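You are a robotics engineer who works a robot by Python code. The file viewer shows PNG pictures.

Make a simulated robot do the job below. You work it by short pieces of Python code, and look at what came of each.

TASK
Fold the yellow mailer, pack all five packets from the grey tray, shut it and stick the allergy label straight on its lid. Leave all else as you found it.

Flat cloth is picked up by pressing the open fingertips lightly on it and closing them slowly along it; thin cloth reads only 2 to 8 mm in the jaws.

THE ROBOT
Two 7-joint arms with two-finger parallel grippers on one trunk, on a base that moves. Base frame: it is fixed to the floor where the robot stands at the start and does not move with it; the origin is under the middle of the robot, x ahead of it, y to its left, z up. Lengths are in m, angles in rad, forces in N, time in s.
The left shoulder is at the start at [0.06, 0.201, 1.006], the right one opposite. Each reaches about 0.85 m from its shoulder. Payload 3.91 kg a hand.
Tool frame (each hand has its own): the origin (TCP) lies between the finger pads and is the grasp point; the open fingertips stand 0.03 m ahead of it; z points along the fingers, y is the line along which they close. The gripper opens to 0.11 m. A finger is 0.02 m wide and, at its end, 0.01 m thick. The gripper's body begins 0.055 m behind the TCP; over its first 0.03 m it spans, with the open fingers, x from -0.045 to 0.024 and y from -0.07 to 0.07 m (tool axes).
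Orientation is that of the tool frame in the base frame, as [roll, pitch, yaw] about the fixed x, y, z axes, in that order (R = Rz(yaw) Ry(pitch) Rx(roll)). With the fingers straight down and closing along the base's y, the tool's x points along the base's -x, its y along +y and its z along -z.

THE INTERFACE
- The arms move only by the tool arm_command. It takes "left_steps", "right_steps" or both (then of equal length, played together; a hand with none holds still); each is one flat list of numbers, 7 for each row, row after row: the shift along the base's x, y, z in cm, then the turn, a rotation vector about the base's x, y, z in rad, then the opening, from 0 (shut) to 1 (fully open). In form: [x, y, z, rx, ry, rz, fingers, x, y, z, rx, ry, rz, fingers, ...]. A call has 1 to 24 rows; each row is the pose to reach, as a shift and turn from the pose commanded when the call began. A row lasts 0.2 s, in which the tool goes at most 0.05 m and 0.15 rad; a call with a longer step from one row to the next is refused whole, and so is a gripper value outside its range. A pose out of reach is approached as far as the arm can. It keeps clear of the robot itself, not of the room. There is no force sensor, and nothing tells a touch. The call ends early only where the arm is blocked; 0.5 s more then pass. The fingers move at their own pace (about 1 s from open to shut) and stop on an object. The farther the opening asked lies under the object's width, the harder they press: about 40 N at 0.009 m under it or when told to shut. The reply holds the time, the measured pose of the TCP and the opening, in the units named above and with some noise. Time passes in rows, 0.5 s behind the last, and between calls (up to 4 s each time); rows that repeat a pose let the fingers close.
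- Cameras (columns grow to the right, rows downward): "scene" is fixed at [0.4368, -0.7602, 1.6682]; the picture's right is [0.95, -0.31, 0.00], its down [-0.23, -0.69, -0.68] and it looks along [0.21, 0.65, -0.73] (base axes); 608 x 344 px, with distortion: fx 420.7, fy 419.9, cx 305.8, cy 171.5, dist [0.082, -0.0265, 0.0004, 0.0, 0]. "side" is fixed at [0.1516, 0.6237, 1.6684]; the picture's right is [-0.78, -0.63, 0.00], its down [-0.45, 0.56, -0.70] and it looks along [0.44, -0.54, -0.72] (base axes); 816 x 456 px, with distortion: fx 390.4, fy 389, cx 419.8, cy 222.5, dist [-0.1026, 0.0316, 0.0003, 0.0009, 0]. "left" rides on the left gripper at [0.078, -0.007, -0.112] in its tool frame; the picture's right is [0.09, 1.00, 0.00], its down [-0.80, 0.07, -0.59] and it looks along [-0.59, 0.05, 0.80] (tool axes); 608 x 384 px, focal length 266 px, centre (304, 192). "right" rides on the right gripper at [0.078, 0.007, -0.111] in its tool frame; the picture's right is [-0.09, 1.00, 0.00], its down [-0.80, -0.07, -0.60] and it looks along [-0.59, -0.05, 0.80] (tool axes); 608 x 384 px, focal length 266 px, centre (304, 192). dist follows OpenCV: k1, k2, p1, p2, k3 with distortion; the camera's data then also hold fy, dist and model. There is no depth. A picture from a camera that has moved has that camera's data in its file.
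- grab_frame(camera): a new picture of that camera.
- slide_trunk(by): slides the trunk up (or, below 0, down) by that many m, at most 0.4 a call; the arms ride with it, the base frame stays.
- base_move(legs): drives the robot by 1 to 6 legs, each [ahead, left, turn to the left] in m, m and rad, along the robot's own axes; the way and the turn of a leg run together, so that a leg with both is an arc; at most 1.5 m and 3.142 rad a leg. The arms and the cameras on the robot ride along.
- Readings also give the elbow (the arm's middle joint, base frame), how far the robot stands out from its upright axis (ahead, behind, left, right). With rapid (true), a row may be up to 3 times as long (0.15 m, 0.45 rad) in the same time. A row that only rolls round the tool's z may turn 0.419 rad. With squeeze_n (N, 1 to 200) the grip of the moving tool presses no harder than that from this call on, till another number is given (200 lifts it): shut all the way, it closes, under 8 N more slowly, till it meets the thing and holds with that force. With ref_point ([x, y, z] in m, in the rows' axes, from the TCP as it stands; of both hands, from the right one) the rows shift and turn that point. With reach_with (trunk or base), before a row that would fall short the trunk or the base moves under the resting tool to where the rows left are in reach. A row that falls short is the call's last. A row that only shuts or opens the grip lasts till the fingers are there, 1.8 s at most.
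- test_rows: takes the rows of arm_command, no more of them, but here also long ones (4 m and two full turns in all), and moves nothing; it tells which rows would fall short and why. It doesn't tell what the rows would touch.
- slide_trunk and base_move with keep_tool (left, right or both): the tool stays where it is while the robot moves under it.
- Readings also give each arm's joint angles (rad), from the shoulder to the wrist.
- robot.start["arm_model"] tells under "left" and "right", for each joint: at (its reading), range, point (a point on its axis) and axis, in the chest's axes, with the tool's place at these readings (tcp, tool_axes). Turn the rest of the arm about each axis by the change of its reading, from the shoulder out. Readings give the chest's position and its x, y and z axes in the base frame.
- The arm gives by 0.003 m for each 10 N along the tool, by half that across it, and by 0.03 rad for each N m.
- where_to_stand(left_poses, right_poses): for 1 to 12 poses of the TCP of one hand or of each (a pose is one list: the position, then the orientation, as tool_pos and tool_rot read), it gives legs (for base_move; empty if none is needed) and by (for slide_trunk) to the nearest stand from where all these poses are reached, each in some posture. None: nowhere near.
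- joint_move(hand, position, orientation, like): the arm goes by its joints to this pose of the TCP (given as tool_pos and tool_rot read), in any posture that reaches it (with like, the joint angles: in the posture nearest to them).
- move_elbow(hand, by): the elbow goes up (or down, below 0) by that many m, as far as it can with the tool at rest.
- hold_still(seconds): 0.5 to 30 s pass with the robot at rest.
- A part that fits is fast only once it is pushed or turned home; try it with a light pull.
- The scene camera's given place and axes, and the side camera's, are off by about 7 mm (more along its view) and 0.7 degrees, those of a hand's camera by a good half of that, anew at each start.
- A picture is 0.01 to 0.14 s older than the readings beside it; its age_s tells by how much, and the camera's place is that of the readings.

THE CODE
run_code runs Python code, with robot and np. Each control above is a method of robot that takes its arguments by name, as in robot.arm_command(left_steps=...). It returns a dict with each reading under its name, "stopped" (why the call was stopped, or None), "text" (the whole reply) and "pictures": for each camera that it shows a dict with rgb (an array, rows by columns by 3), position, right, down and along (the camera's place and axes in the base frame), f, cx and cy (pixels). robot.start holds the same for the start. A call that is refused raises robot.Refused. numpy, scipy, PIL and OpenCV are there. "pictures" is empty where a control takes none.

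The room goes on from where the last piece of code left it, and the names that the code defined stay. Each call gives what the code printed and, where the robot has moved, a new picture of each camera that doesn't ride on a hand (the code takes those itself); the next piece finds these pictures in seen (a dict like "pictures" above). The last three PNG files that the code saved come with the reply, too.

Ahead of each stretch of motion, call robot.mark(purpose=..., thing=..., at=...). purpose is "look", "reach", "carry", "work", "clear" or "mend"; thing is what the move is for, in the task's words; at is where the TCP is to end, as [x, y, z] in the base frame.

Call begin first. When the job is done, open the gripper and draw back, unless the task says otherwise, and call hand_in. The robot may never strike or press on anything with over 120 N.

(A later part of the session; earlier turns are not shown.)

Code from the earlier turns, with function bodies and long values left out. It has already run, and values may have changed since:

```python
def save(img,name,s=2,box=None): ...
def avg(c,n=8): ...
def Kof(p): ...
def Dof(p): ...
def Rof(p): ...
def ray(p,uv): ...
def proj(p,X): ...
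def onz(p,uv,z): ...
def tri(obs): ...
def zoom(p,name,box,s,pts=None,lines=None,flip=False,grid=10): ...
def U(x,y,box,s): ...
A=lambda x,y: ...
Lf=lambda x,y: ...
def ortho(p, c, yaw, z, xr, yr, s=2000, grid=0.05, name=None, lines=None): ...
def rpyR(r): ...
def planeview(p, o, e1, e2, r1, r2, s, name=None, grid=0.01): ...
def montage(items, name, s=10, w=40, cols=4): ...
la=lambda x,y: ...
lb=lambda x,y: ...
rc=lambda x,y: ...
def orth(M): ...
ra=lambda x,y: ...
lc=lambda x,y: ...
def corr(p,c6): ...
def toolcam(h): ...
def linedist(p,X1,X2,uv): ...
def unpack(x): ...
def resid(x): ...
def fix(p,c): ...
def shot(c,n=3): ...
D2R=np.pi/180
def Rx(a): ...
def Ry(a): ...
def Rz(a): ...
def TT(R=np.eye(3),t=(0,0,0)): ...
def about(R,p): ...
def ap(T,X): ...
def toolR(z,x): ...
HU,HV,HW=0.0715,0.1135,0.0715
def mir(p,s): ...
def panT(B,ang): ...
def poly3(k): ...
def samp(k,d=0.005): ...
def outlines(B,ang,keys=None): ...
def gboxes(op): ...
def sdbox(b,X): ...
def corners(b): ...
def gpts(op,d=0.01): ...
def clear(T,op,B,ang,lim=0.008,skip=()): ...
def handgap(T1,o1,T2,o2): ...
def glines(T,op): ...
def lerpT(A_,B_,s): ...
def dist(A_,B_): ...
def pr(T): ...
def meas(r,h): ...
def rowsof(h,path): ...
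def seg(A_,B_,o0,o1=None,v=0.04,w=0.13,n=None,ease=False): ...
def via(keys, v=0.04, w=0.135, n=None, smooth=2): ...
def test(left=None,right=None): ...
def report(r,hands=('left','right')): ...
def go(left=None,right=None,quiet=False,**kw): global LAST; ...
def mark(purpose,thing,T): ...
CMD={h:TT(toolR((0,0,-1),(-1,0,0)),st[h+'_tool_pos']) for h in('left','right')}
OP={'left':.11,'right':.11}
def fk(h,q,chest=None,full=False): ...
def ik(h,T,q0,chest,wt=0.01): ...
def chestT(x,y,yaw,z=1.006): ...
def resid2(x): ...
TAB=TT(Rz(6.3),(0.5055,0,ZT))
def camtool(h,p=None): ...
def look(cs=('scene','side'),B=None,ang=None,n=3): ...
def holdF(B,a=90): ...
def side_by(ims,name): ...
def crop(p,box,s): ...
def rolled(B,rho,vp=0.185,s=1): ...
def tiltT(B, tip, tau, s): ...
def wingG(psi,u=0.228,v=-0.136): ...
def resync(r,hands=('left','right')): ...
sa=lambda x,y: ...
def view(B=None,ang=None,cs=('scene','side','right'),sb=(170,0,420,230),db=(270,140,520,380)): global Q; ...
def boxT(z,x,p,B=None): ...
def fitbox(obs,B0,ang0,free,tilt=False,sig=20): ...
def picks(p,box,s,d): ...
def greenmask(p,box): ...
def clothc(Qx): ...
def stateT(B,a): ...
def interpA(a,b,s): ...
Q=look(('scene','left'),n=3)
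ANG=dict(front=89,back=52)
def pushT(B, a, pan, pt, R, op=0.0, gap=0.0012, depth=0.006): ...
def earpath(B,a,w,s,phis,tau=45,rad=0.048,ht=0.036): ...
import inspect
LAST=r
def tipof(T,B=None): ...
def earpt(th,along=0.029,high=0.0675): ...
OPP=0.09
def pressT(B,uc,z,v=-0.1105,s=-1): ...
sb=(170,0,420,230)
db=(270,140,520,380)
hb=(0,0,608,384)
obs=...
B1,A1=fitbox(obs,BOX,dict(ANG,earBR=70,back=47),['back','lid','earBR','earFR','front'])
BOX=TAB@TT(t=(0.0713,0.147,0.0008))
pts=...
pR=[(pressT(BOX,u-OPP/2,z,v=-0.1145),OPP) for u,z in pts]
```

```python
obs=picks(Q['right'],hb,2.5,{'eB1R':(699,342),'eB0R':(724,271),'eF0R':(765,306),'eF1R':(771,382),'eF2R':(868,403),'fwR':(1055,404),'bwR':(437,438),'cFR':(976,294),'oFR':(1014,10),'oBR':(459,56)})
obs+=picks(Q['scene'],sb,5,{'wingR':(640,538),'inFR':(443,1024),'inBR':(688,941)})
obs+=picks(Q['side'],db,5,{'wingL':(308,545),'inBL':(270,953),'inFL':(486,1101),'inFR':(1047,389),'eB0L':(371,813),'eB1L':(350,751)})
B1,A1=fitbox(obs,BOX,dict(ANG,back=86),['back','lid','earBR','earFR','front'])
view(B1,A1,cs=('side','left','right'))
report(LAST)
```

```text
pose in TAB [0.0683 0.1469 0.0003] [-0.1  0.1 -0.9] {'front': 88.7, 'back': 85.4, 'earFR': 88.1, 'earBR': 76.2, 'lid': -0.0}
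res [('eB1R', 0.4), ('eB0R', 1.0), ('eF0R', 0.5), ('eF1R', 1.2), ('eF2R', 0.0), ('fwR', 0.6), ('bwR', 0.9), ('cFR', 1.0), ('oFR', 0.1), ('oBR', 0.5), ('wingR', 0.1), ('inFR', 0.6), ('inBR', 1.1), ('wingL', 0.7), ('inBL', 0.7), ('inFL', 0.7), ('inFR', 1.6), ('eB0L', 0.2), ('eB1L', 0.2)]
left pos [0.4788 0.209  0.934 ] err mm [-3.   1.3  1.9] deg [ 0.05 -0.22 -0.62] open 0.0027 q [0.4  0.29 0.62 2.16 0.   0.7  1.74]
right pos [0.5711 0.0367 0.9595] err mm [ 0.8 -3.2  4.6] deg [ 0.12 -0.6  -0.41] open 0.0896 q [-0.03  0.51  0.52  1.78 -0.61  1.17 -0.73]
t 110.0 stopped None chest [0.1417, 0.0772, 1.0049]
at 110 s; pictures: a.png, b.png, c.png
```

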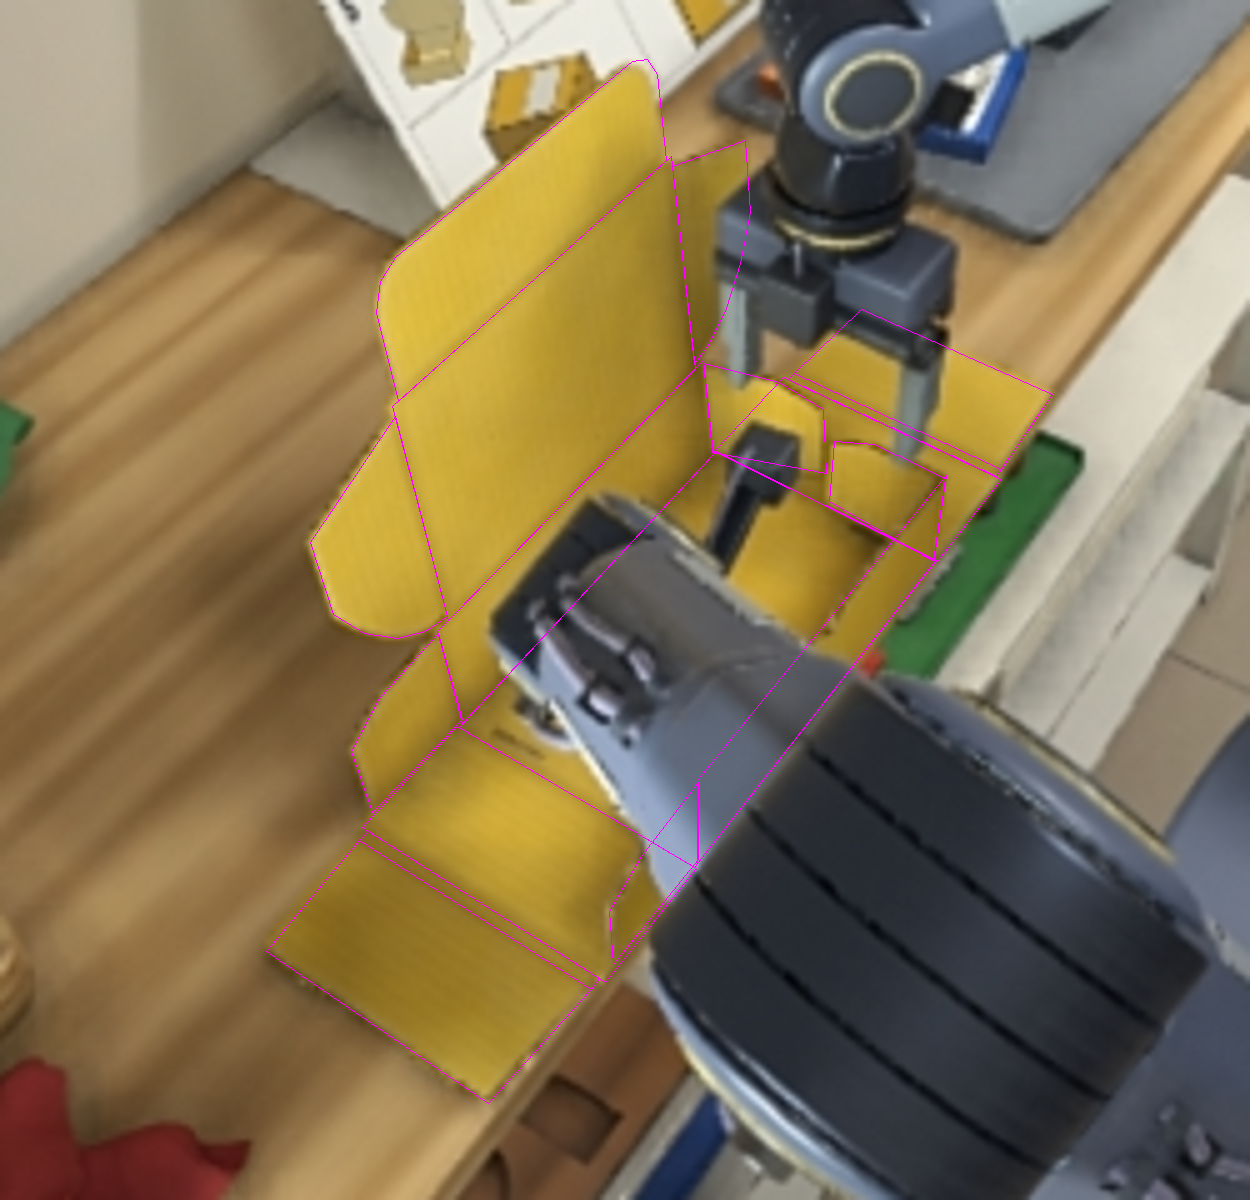

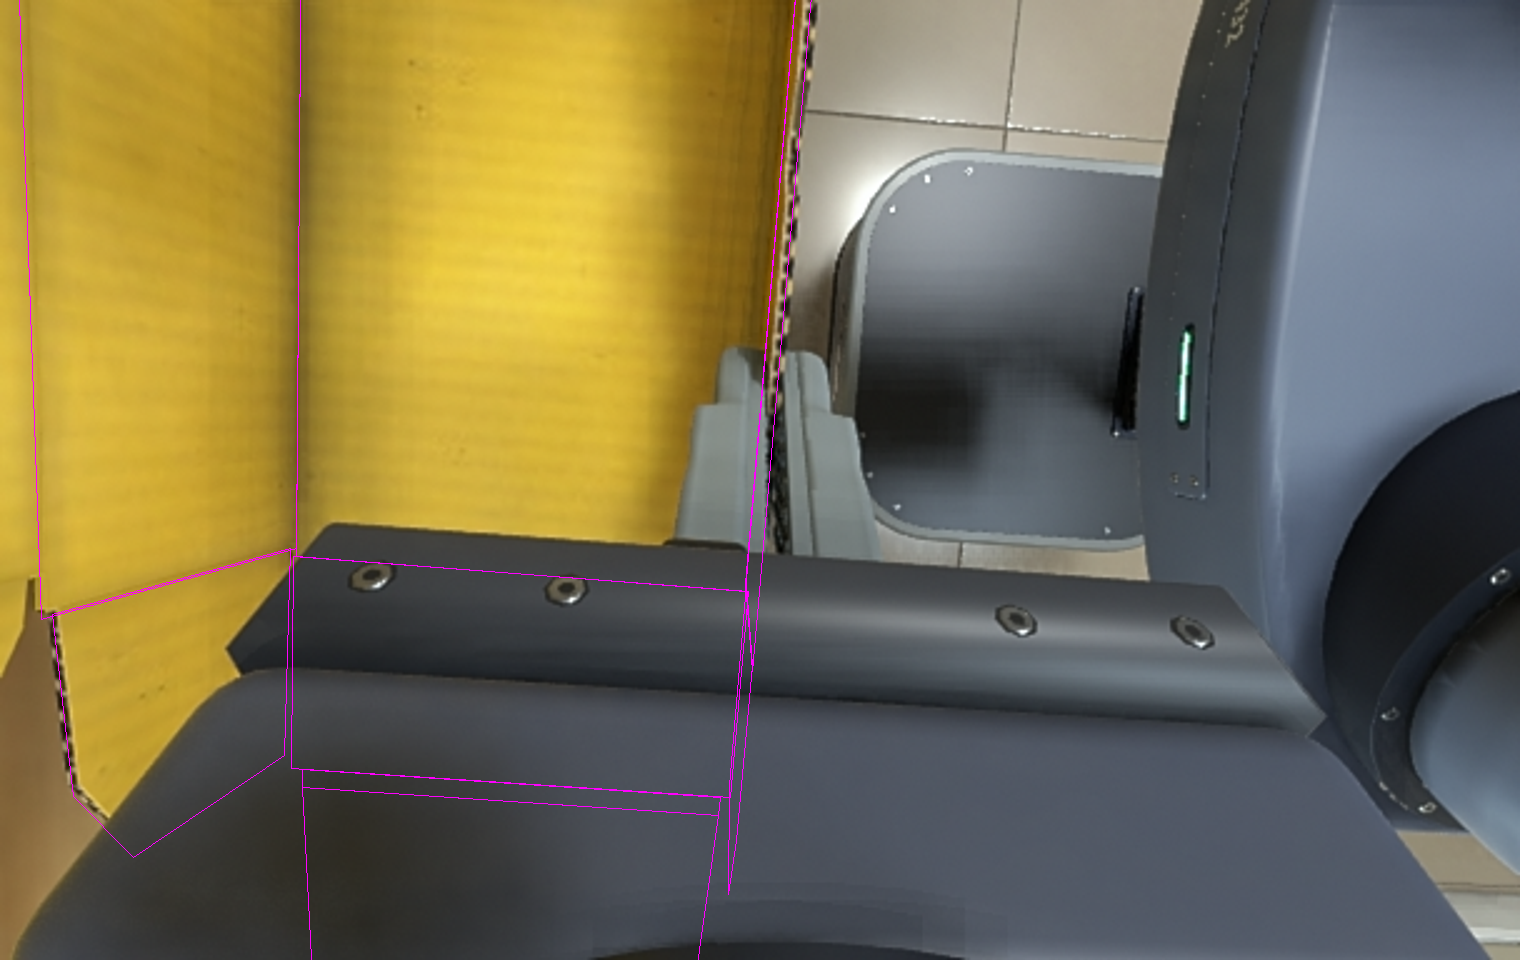

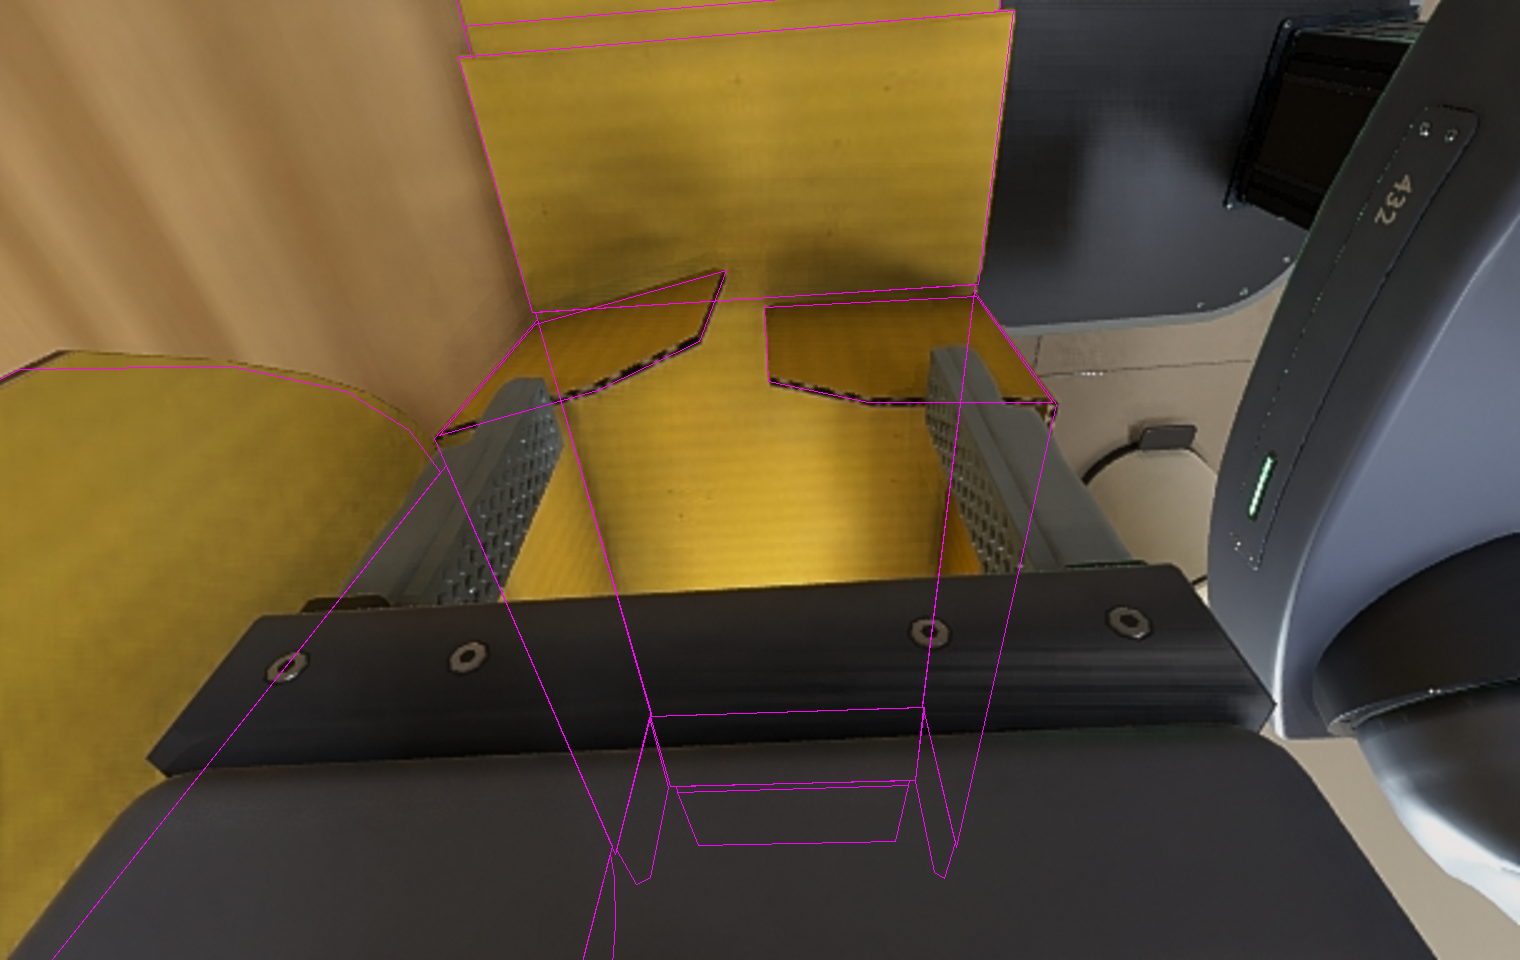

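```python
BOX=TAB@TT(Rz(-0.8),(0.0688,0.147,0.0008)); ANG.update(back=88,front=89,earBR=76,earFR=88)
def handR(tau,beta,s): return Ry(-beta)@toolR((0,-s*np.sin(tau*D2R),-np.cos(tau*D2R)),(-1,0,0))
def handT(B,tip,tau,beta,s):
    R=handR(tau,beta,s); return B@TT(R,np.array(tip,float)-0.03*R[:,2])
def earT(B,a,w,s,phi,tau,beta,rad=0.048,ht=0.036):
    pan='ear'+w+('L' if s>0 else 'R'); sg=-1 if w=='F' else 1
    return pushT(B,dict(a,**{pan:phi}),pan,(sg*(HU+ht),s*(0.1105+rad)),B[:3,:3]@handR(tau,beta,s))
def show(path,B,ang,other=None,skip=(),lim=0.008):
    for T,op in path: print(tipof(T,B),round(op,4),clear(T,op,B,ang,lim=lim,skip=skip),'' if other is None else round(handgap(T,op,CMD[other],OP[other]),3))
L0=CMD['left']; print(tipof(L0))
phF=[20,38,56,74,92,108,124,138,150]
EF=[earT(BOX,ANG,'F',1,p,45,0) for p in phF]
k0=L0@TT(t=(0,0,-0.012)); k1=L0@TT(t=(0,0,-0.062))
kk=lambda tip,f: lerpT(TT(L0[:3,:3],ap(BOX,tip)-0.03*L0[:3,2]),handT(BOX,tip,45,0,1),f)
pA=[(L0,0.02)]+via([(L0,0.02),(k1,0.02),(kk((-0.09,0.135,0.10),0.4),0.008),(kk((-0.104,0.178,0.07),0.8),0),(handT(BOX,(-0.102,0.162,0.036),45,0,1),0),(EF[0],0)],v=0.035,w=0.14,smooth=1)
show(pA,BOX,ANG,'right')
for p,T in zip(phF,EF): print(p,tipof(T),clear(T,0,BOX,dict(ANG,earFL=p)),round(handgap(T,0,CMD['right'],OPP),3))
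pL=pA+[(T,0) for T in EF[1:]]
print(len(pL),test(left=pL))
phB=[(15,50,0),(32,50,0),(50,50,3),(68,50,6),(86,50,10),(104,50,14),(120,50,18),(135,50,22),(148,50,25)]
for p,ta,be in phB:
    T=earT(BOX,ANG,'B',1,p,ta,be,ht=0.032); print(p,tipof(T),clear(T,0,BOX,dict(ANG,earFL=85,earBL=p),lim=0.012))
```

```text
[-0.0697  0.046   0.046 ]
[-0.0697  0.046   0.046 ] 0.02 {'tip+:front': 7.3, 'fin+:front': 7.6} 0.087
[-0.0705  0.063   0.0755] 0.02 {'tip+:front': 7.8} 0.096
[-0.0725  0.0818  0.0991] 0.0189 {} 0.114
[-0.0761  0.0946  0.0997] 0.0164 {} 0.129
[-0.0798  0.107   0.0997] 0.0138 {} 0.149
[-0.0836  0.1193  0.0998] 0.0112 {} 0.171
[-0.0874  0.1316  0.0996] 0.0087 {} 0.196
[-0.0906  0.1417  0.0951] 0.0067 {} 0.214
[-0.0936  0.1508  0.0887] 0.005 {} 0.226
[-0.0967  0.16    0.0824] 0.0033 {} 0.239
[-0.1     0.1692  0.076 ] 0.0016 {} 0.252
[-0.1026  0.1756  0.0681] 0.0002 {} 0.263
[-0.1025  0.1704  0.0543] 0.0 {} 0.263
[-0.1002  0.1634  0.0395] 0.0 {} 0.259
[-0.0692  0.1563  0.0318] 0.0 {'tip+:earFL': -4.6, 'fin+:earFL': -0.7, 'tip-:earFL': -3.5, 'fin-:earFL': -1.9} 0.25
20 [-0.0692  0.1563  0.0318] {'tip+:earFL': 4.4, 'tip-:earFL': 2.0, 'fin-:earFL': 6.8} 0.25
38 [-0.0551  0.1538  0.032 ] {'tip+:earFL': 5.9, 'tip-:earFL': 1.8} 0.247
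56 [-0.0412  0.1463  0.0323] {'tip+:earFL': 7.2, 'tip-:earFL': 1.7} 0.239
74 [-0.03    0.1334  0.0325] {'tip-:earFL': 1.7} 0.226
92 [-0.0237  0.1171  0.0326] {'tip-:earFL': 1.5} 0.21
108 [-0.0219  0.1054  0.0326] {'tip+:earFL': 7.9, 'tip-:earFL': 2.3} 0.199
124 [-0.0235  0.0926  0.0326] {'tip+:earFL': 7.4, 'tip-:earFL': 1.7} 0.186
138 [-0.0282  0.0812  0.0325] {'tip+:earFL': 6.1, 'tip-:earFL': 1.6} 0.175
150 [-0.0349  0.0723  0.0324] {'tip+:earFL': 5.2, 'tip-:earFL': 2.3} 0.166
23 every row is in reach
15 [0.0735 0.1558 0.0281] {'tip+:earBL': 3.2, 'fin+:earBL': 8.0, 'tip-:earBL': 2.3, 'fin-:earBL': 5.5}
32 [0.0603 0.1548 0.0286] {'tip+:earBL': 4.7, 'tip-:earBL': 2.2, 'fin-:earBL': 10.4}
50 [0.0463 0.149  0.0291] {'tip+:earBL': 6.7, 'tip-:earBL': 2.2}
68 [0.0342 0.1378 0.0295] {'tip+:earBL': 7.3, 'tip-:earBL': 2.3}
86 [0.0263 0.1218 0.0298] {'tip+:earBL': 7.6, 'tip-:earBL': 1.9}
104 [0.0237 0.1076 0.03  ] {'tip+:earBL': 6.9, 'tip-:earBL': 1.9}
120 [0.025  0.0945 0.03  ] {'fin-:earFL': 11.1, 'tip+:earBL': 5.4, 'tip-:earBL': 1.8}
135 [0.0301 0.082  0.0299] {'tip+:earBL': 3.7, 'tip-:earBL': 1.8}
148 [0.0377 0.0721 0.0298] {'tip+:earBL': 1.7, 'tip-:earBL': 1.5}
at 110 s; pictures: scene, side
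```

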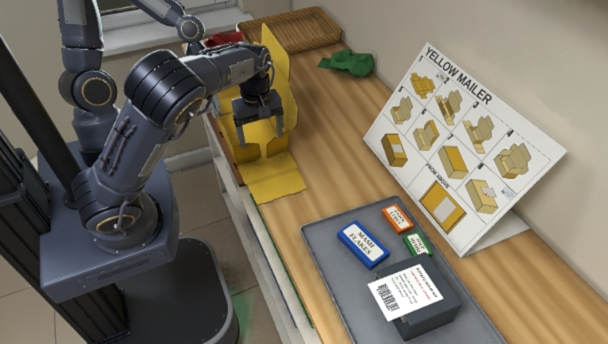

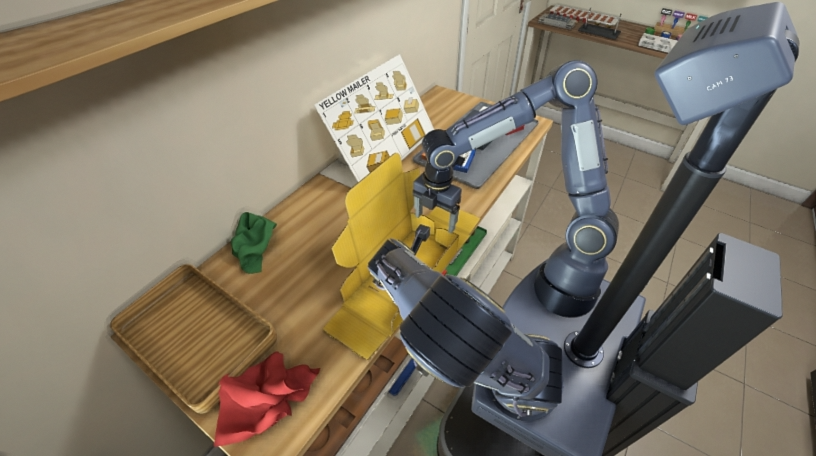

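```python
mark('reach','yellow mailer: left front ear',pA[13][0])
OPP=0.085
r=go(left=pA[:14],right=[(CMD['right'],0.09),(CMD['right'],OPP)])
view(BOX,ANG,cs=('side','left','right'))
```

```text
TEXT: left joints allow a turn about the tool's z of: [4.014, -3.665] | right joints allow a turn about the tool's z of: [5.236, -2.618]
left pos [0.4396 0.3286 0.922 ] err mm [-0.6  0.9  1.1] deg [-0.29  0.22 -0.28] open 0.0000 q [ 0.84  0.24  0.44  2.13  0.35  1.02 -0.6 ]
right pos [0.5688 0.0376 0.9595] err mm [-1.5 -2.3  4.6] deg [ 0.02 -0.15 -0.35] open 0.0851 q [-0.02  0.51  0.52  1.78 -0.61  1.17 -0.74]
t 113.6 stopped None chest [0.1416, 0.0775, 1.0048]
at 114 s; pictures: scene, side, a.png, b.png, c.png
```

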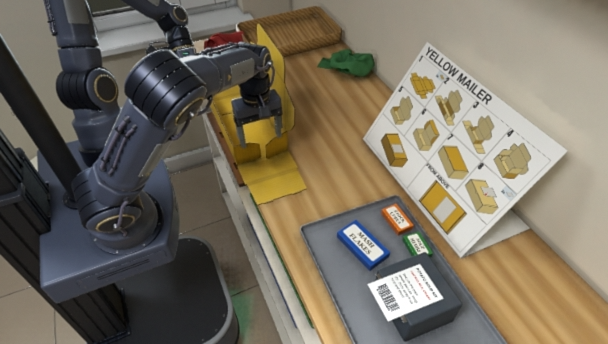

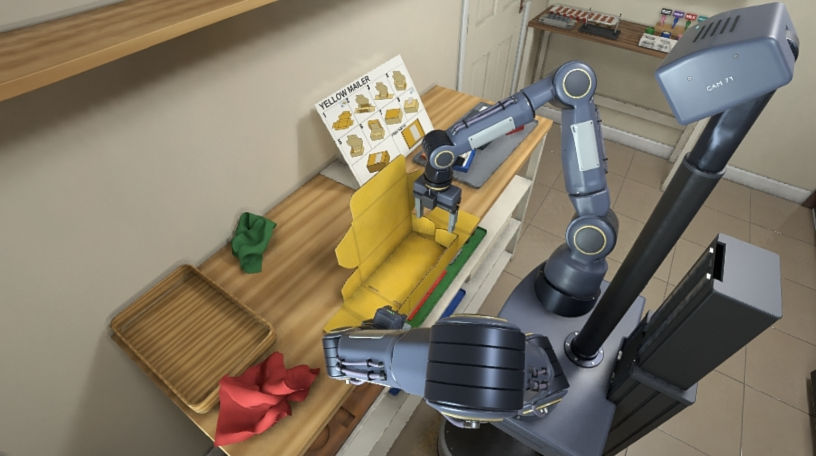

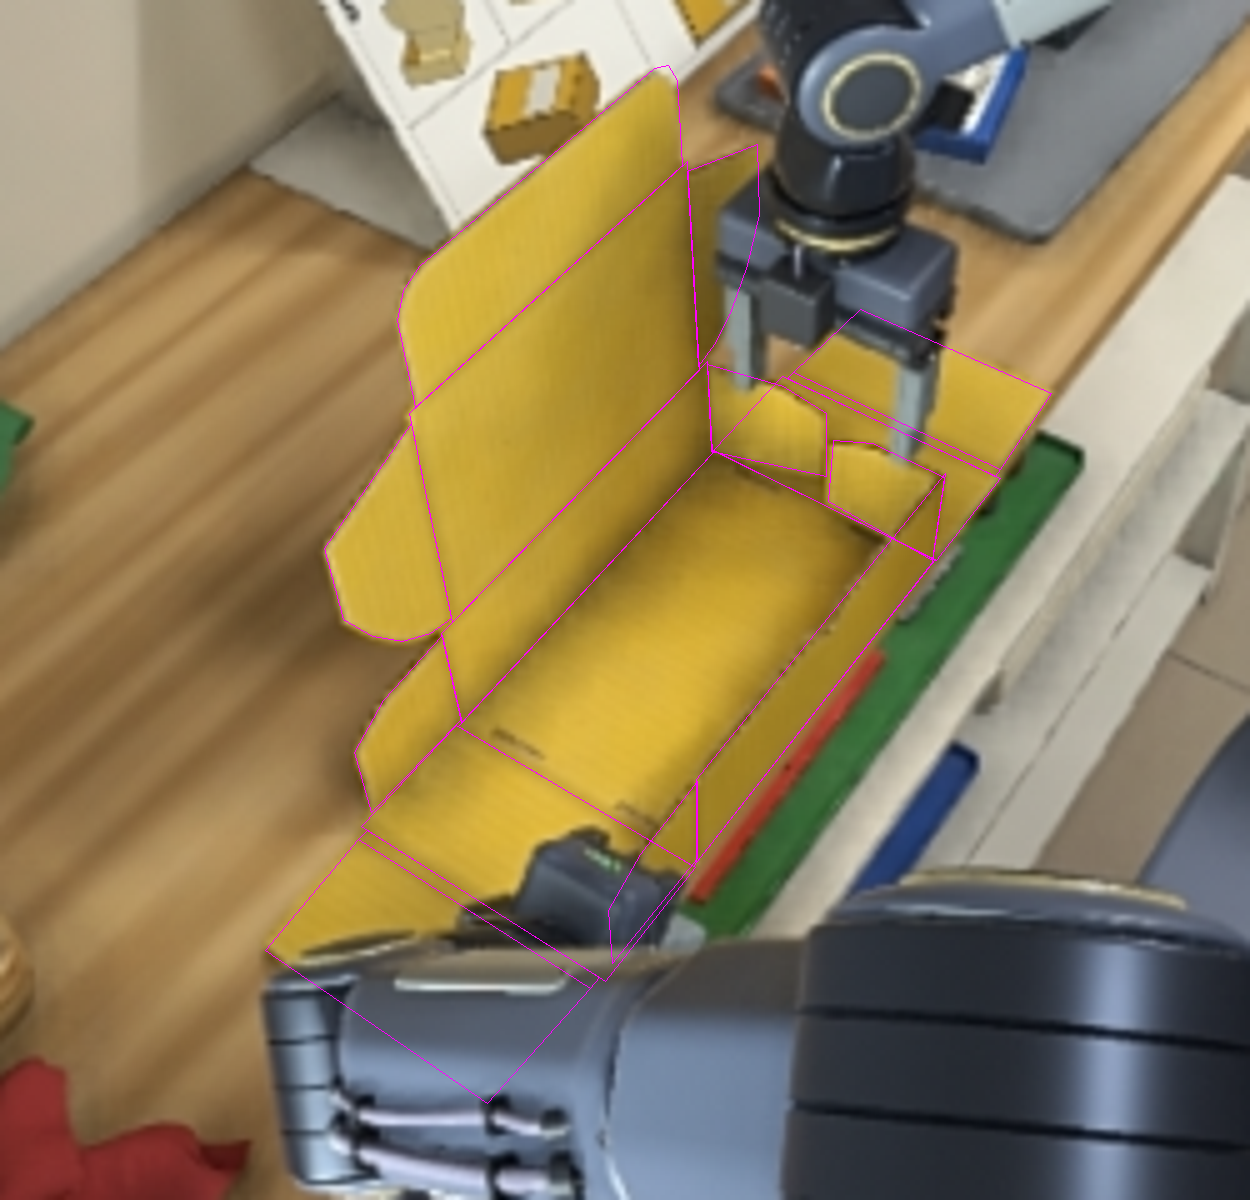

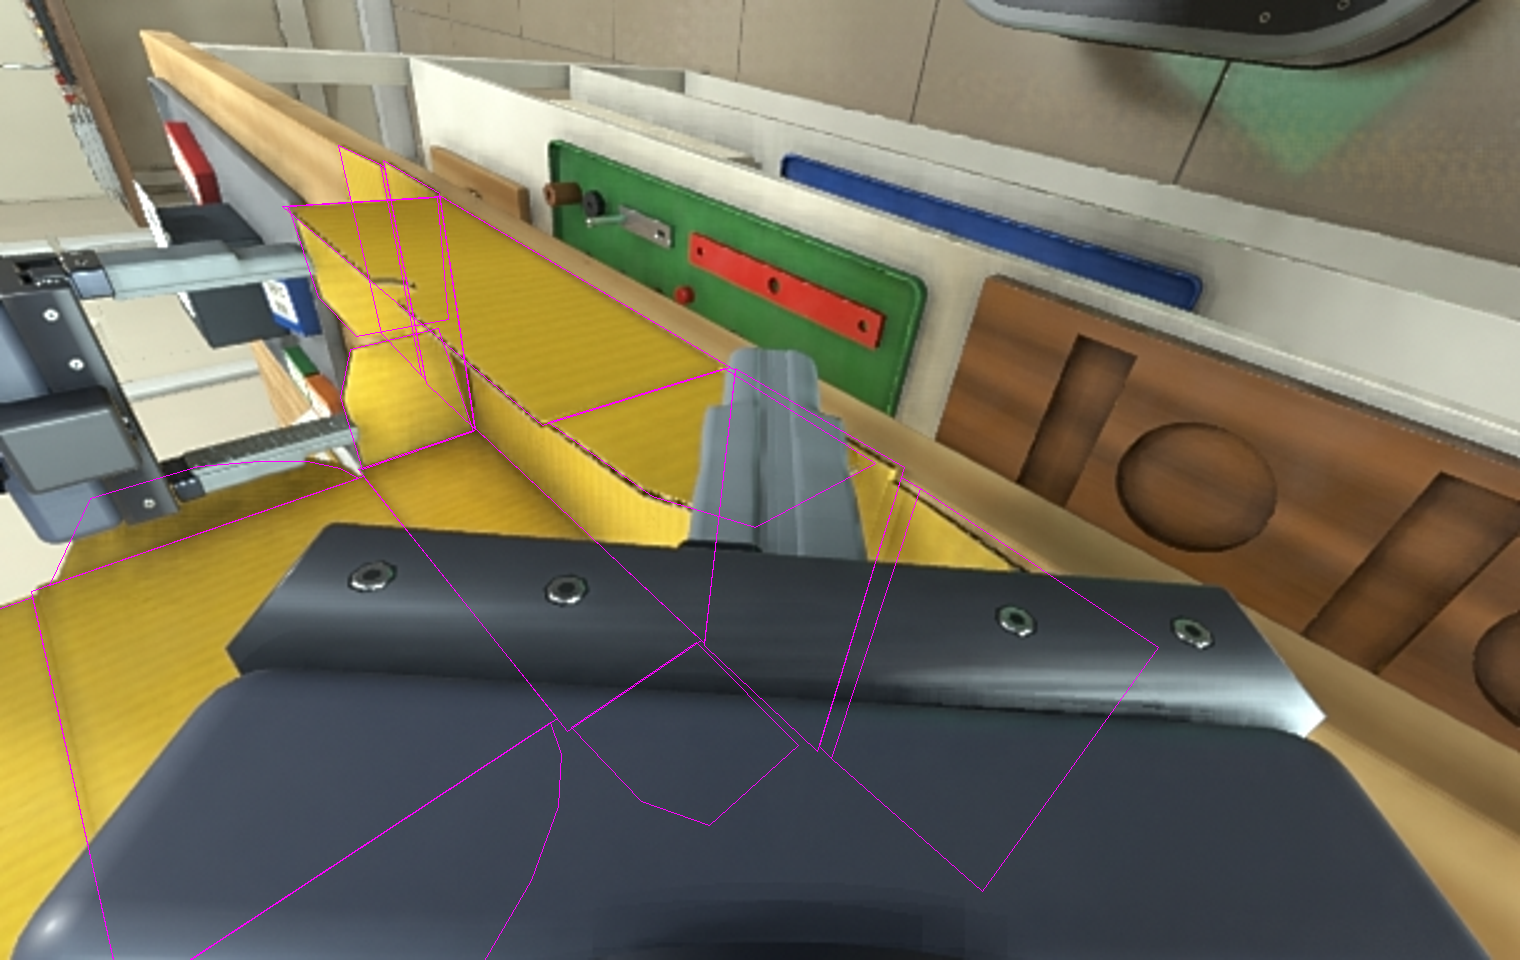

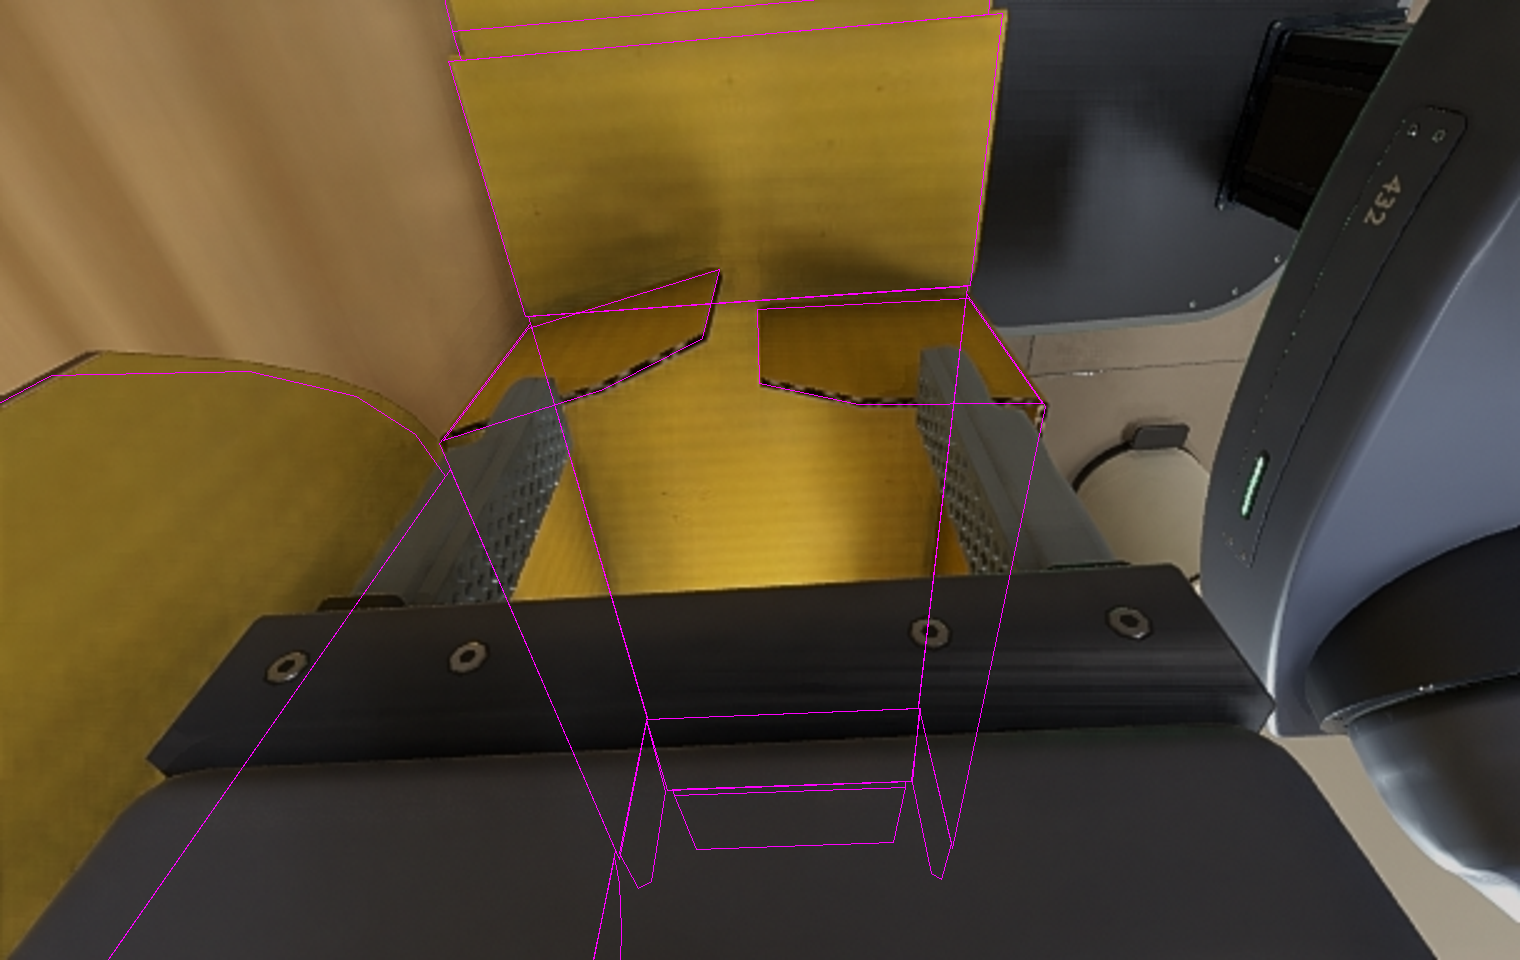

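```python
pL=[(lerpT(CMD['left'],EF[0],0.5),0)]+[(T,0) for T in EF]
mark('work','yellow mailer: fold the left front ear in',pL[-1][0])
r=go(left=pL)
r=robot.hold_still(seconds=11); LAST=r; report(r)
view(BOX,dict(ANG,earFL=150),cs=('side','left','right'))
```

```text
TEXT: left joints allow a turn about the tool's z of: [4.014, -3.665]
left pos [0.5132 0.2451 0.9138] err mm [-0.9  1.7  0.1] deg [-0.2   0.21 -0.25] open 0.0000 q [ 0.58  0.45  0.53  2.04  0.3   0.78 -0.32]
t 116.7 stopped None chest [0.1417, 0.0775, 1.0051]
left pos [0.5132 0.245  0.9137] err mm [-0.9  1.6 -0. ] deg [-0.15  0.22 -0.31] open 0.0000 q [ 0.58  0.45  0.53  2.03  0.3   0.78 -0.32]
right pos [0.5686 0.0379 0.9596] err mm [-1.7 -2.   4.7] deg [ 0.08 -0.2  -0.41] open 0.0851 q [-0.03  0.51  0.52  1.78 -0.61  1.17 -0.73]
t 127.7 stopped None chest [0.1417, 0.0774, 1.0051]
at 128 s; pictures: scene, side, a.png, b.png, c.png
```

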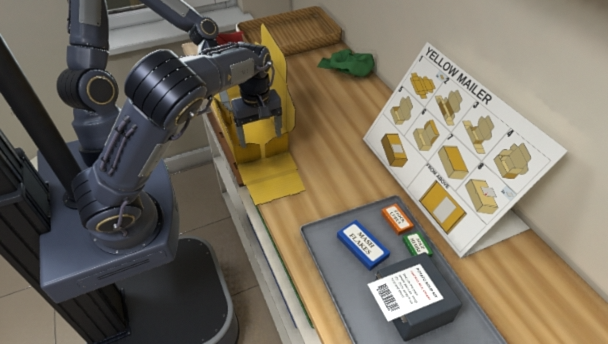

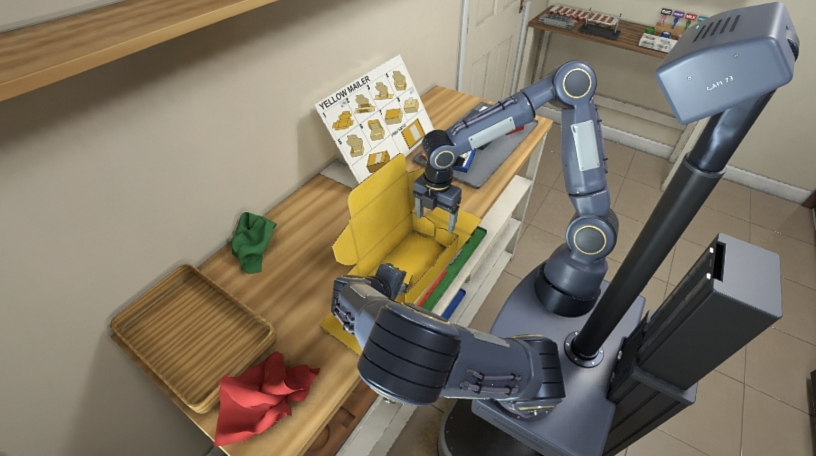

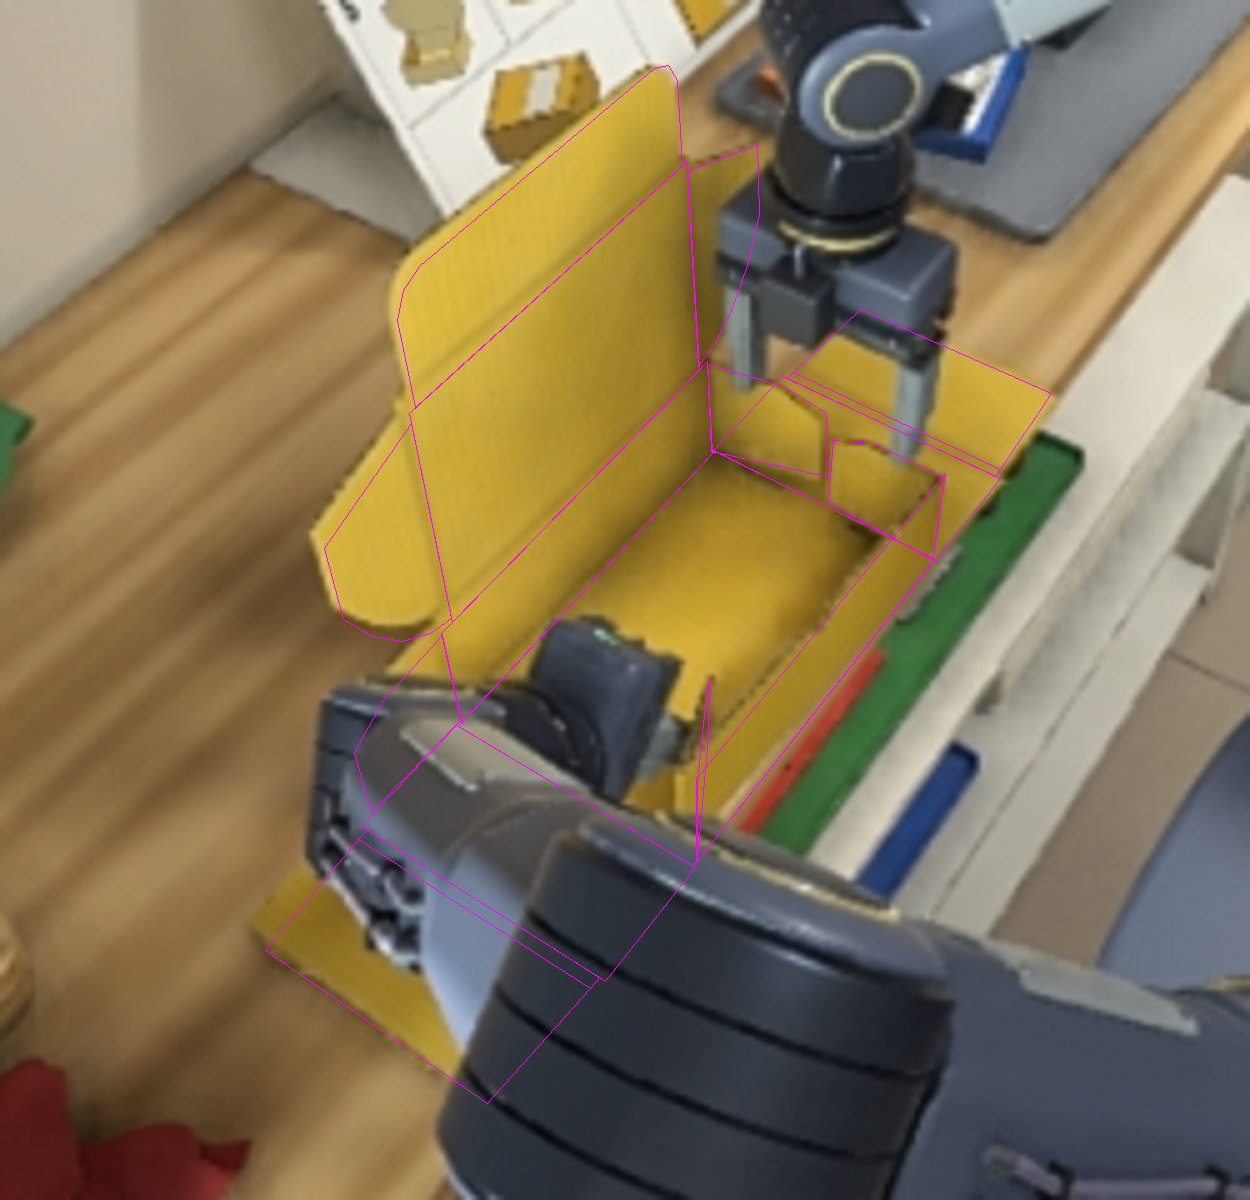

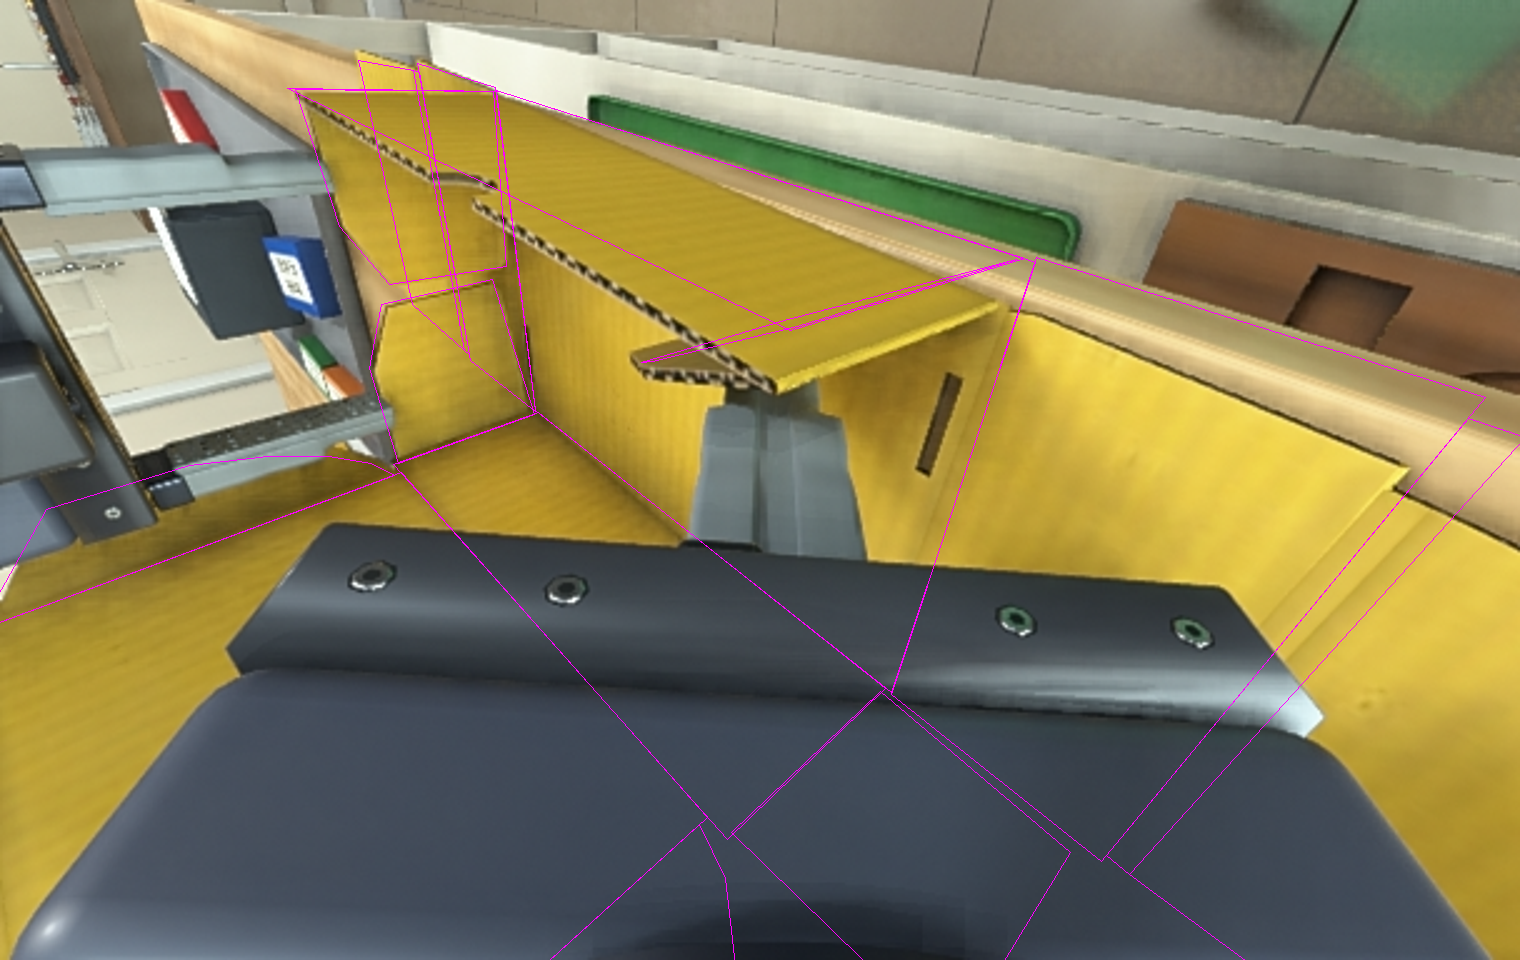

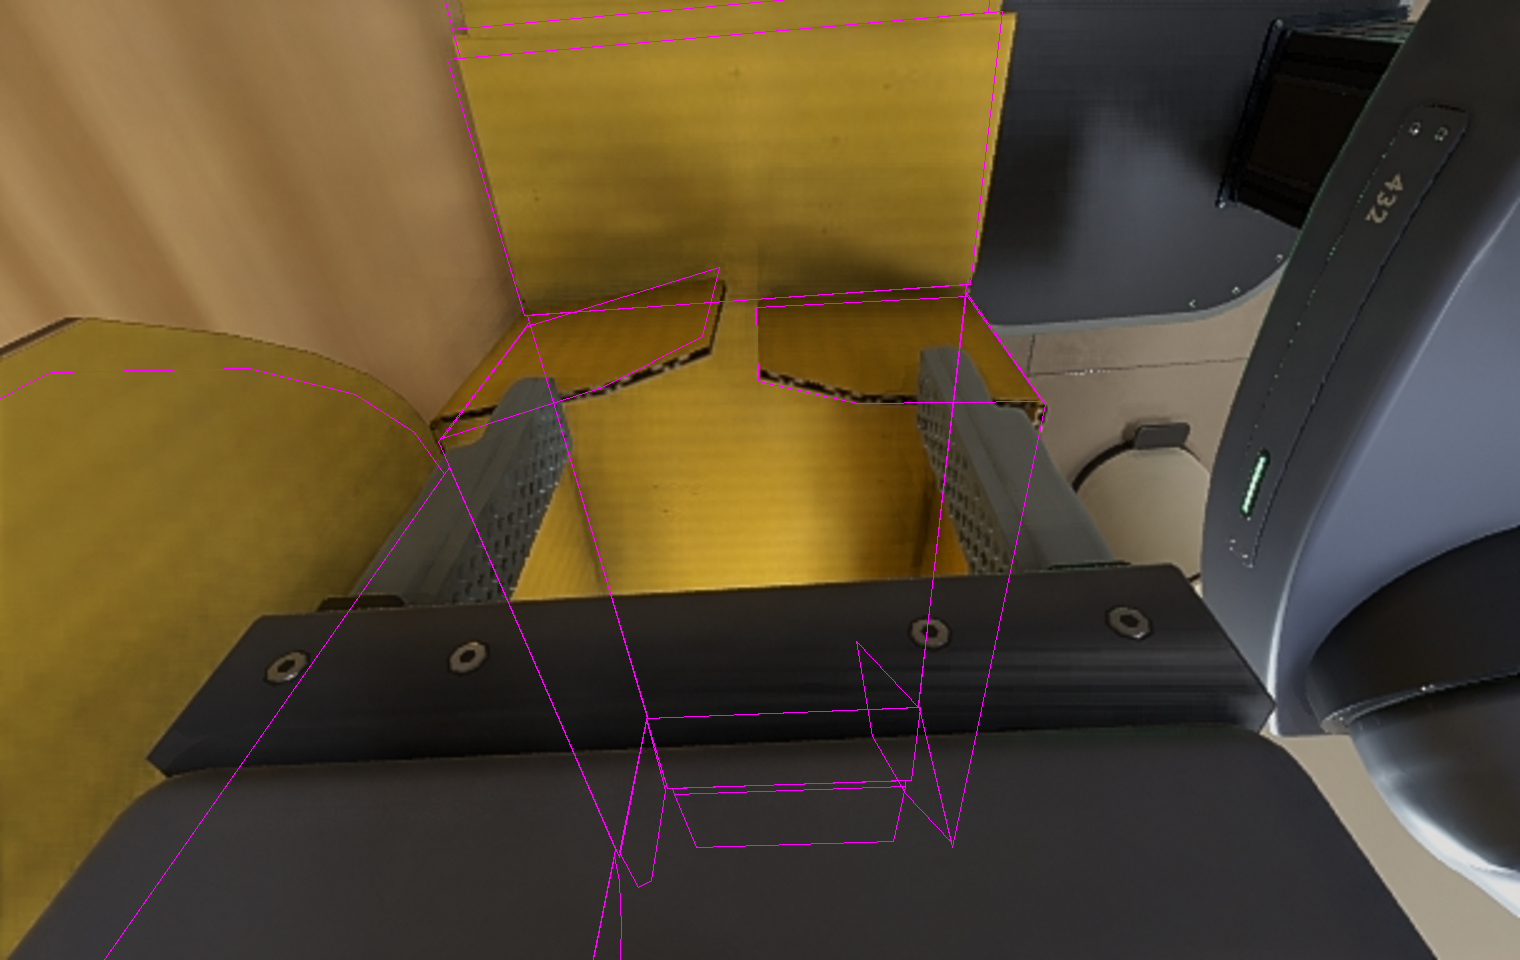

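```python
obs=picks(Q['right'],hb,2.5,{'eB1R':(710,350),'eB0R':(725,283),'eF0R':(757,300),'eF1R':(759,372),'eF2R':(857,397),'fwR':(1041,405),'bwR':(431,424),'cFR':(972,294),'oFR':(1016,14),'oBR':(455,37)})
obs+=picks(Q['left'],hb,2.5,{'fwL':(776,388),'oFL':(1410,468),'sFL':(940,423),'eF1L':(640,372),'fwR':(291,91),'inFR':(358,50),'cFL':(1006,308)})
obs+=picks(Q['side'],db,5,{'wingL':(309,535),'inBL':(249,925),'inFR':(1054,393)})
B1,A1=fitbox(obs,BOX,dict(ANG,earFL=155),['back','lid','earBR','earFR','front','earFL'])
view(B1,A1,cs=('side','left','right'))
```

```text
pose in TAB [0.0734 0.1443 0.0012] [ 0.3  0.  -3.1] {'front': 89.1, 'back': 88.2, 'earFR': 88.0, 'earBR': 82.2, 'earFL': 152.9, 'lid': -1.3}
res [('eB1R', 0.5), ('eB0R', 0.8), ('eF0R', 0.5), ('eF1R', 0.9), ('eF2R', 0.2), ('fwR', 1.0), ('bwR', 1.2), ('cFR', 2.8), ('oFR', 1.7), ('oBR', 1.6), ('fwL', 1.2), ('oFL', 8.1), ('sFL', 3.8), ('eF1L', 2.9), ('fwR', 1.2), ('inFR', 1.1), ('cFL', 2.7), ('wingL', 2.3), ('inBL', 0.2), ('inFR', 1.6)]
at 128 s; pictures: a.png, b.png, c.png
```

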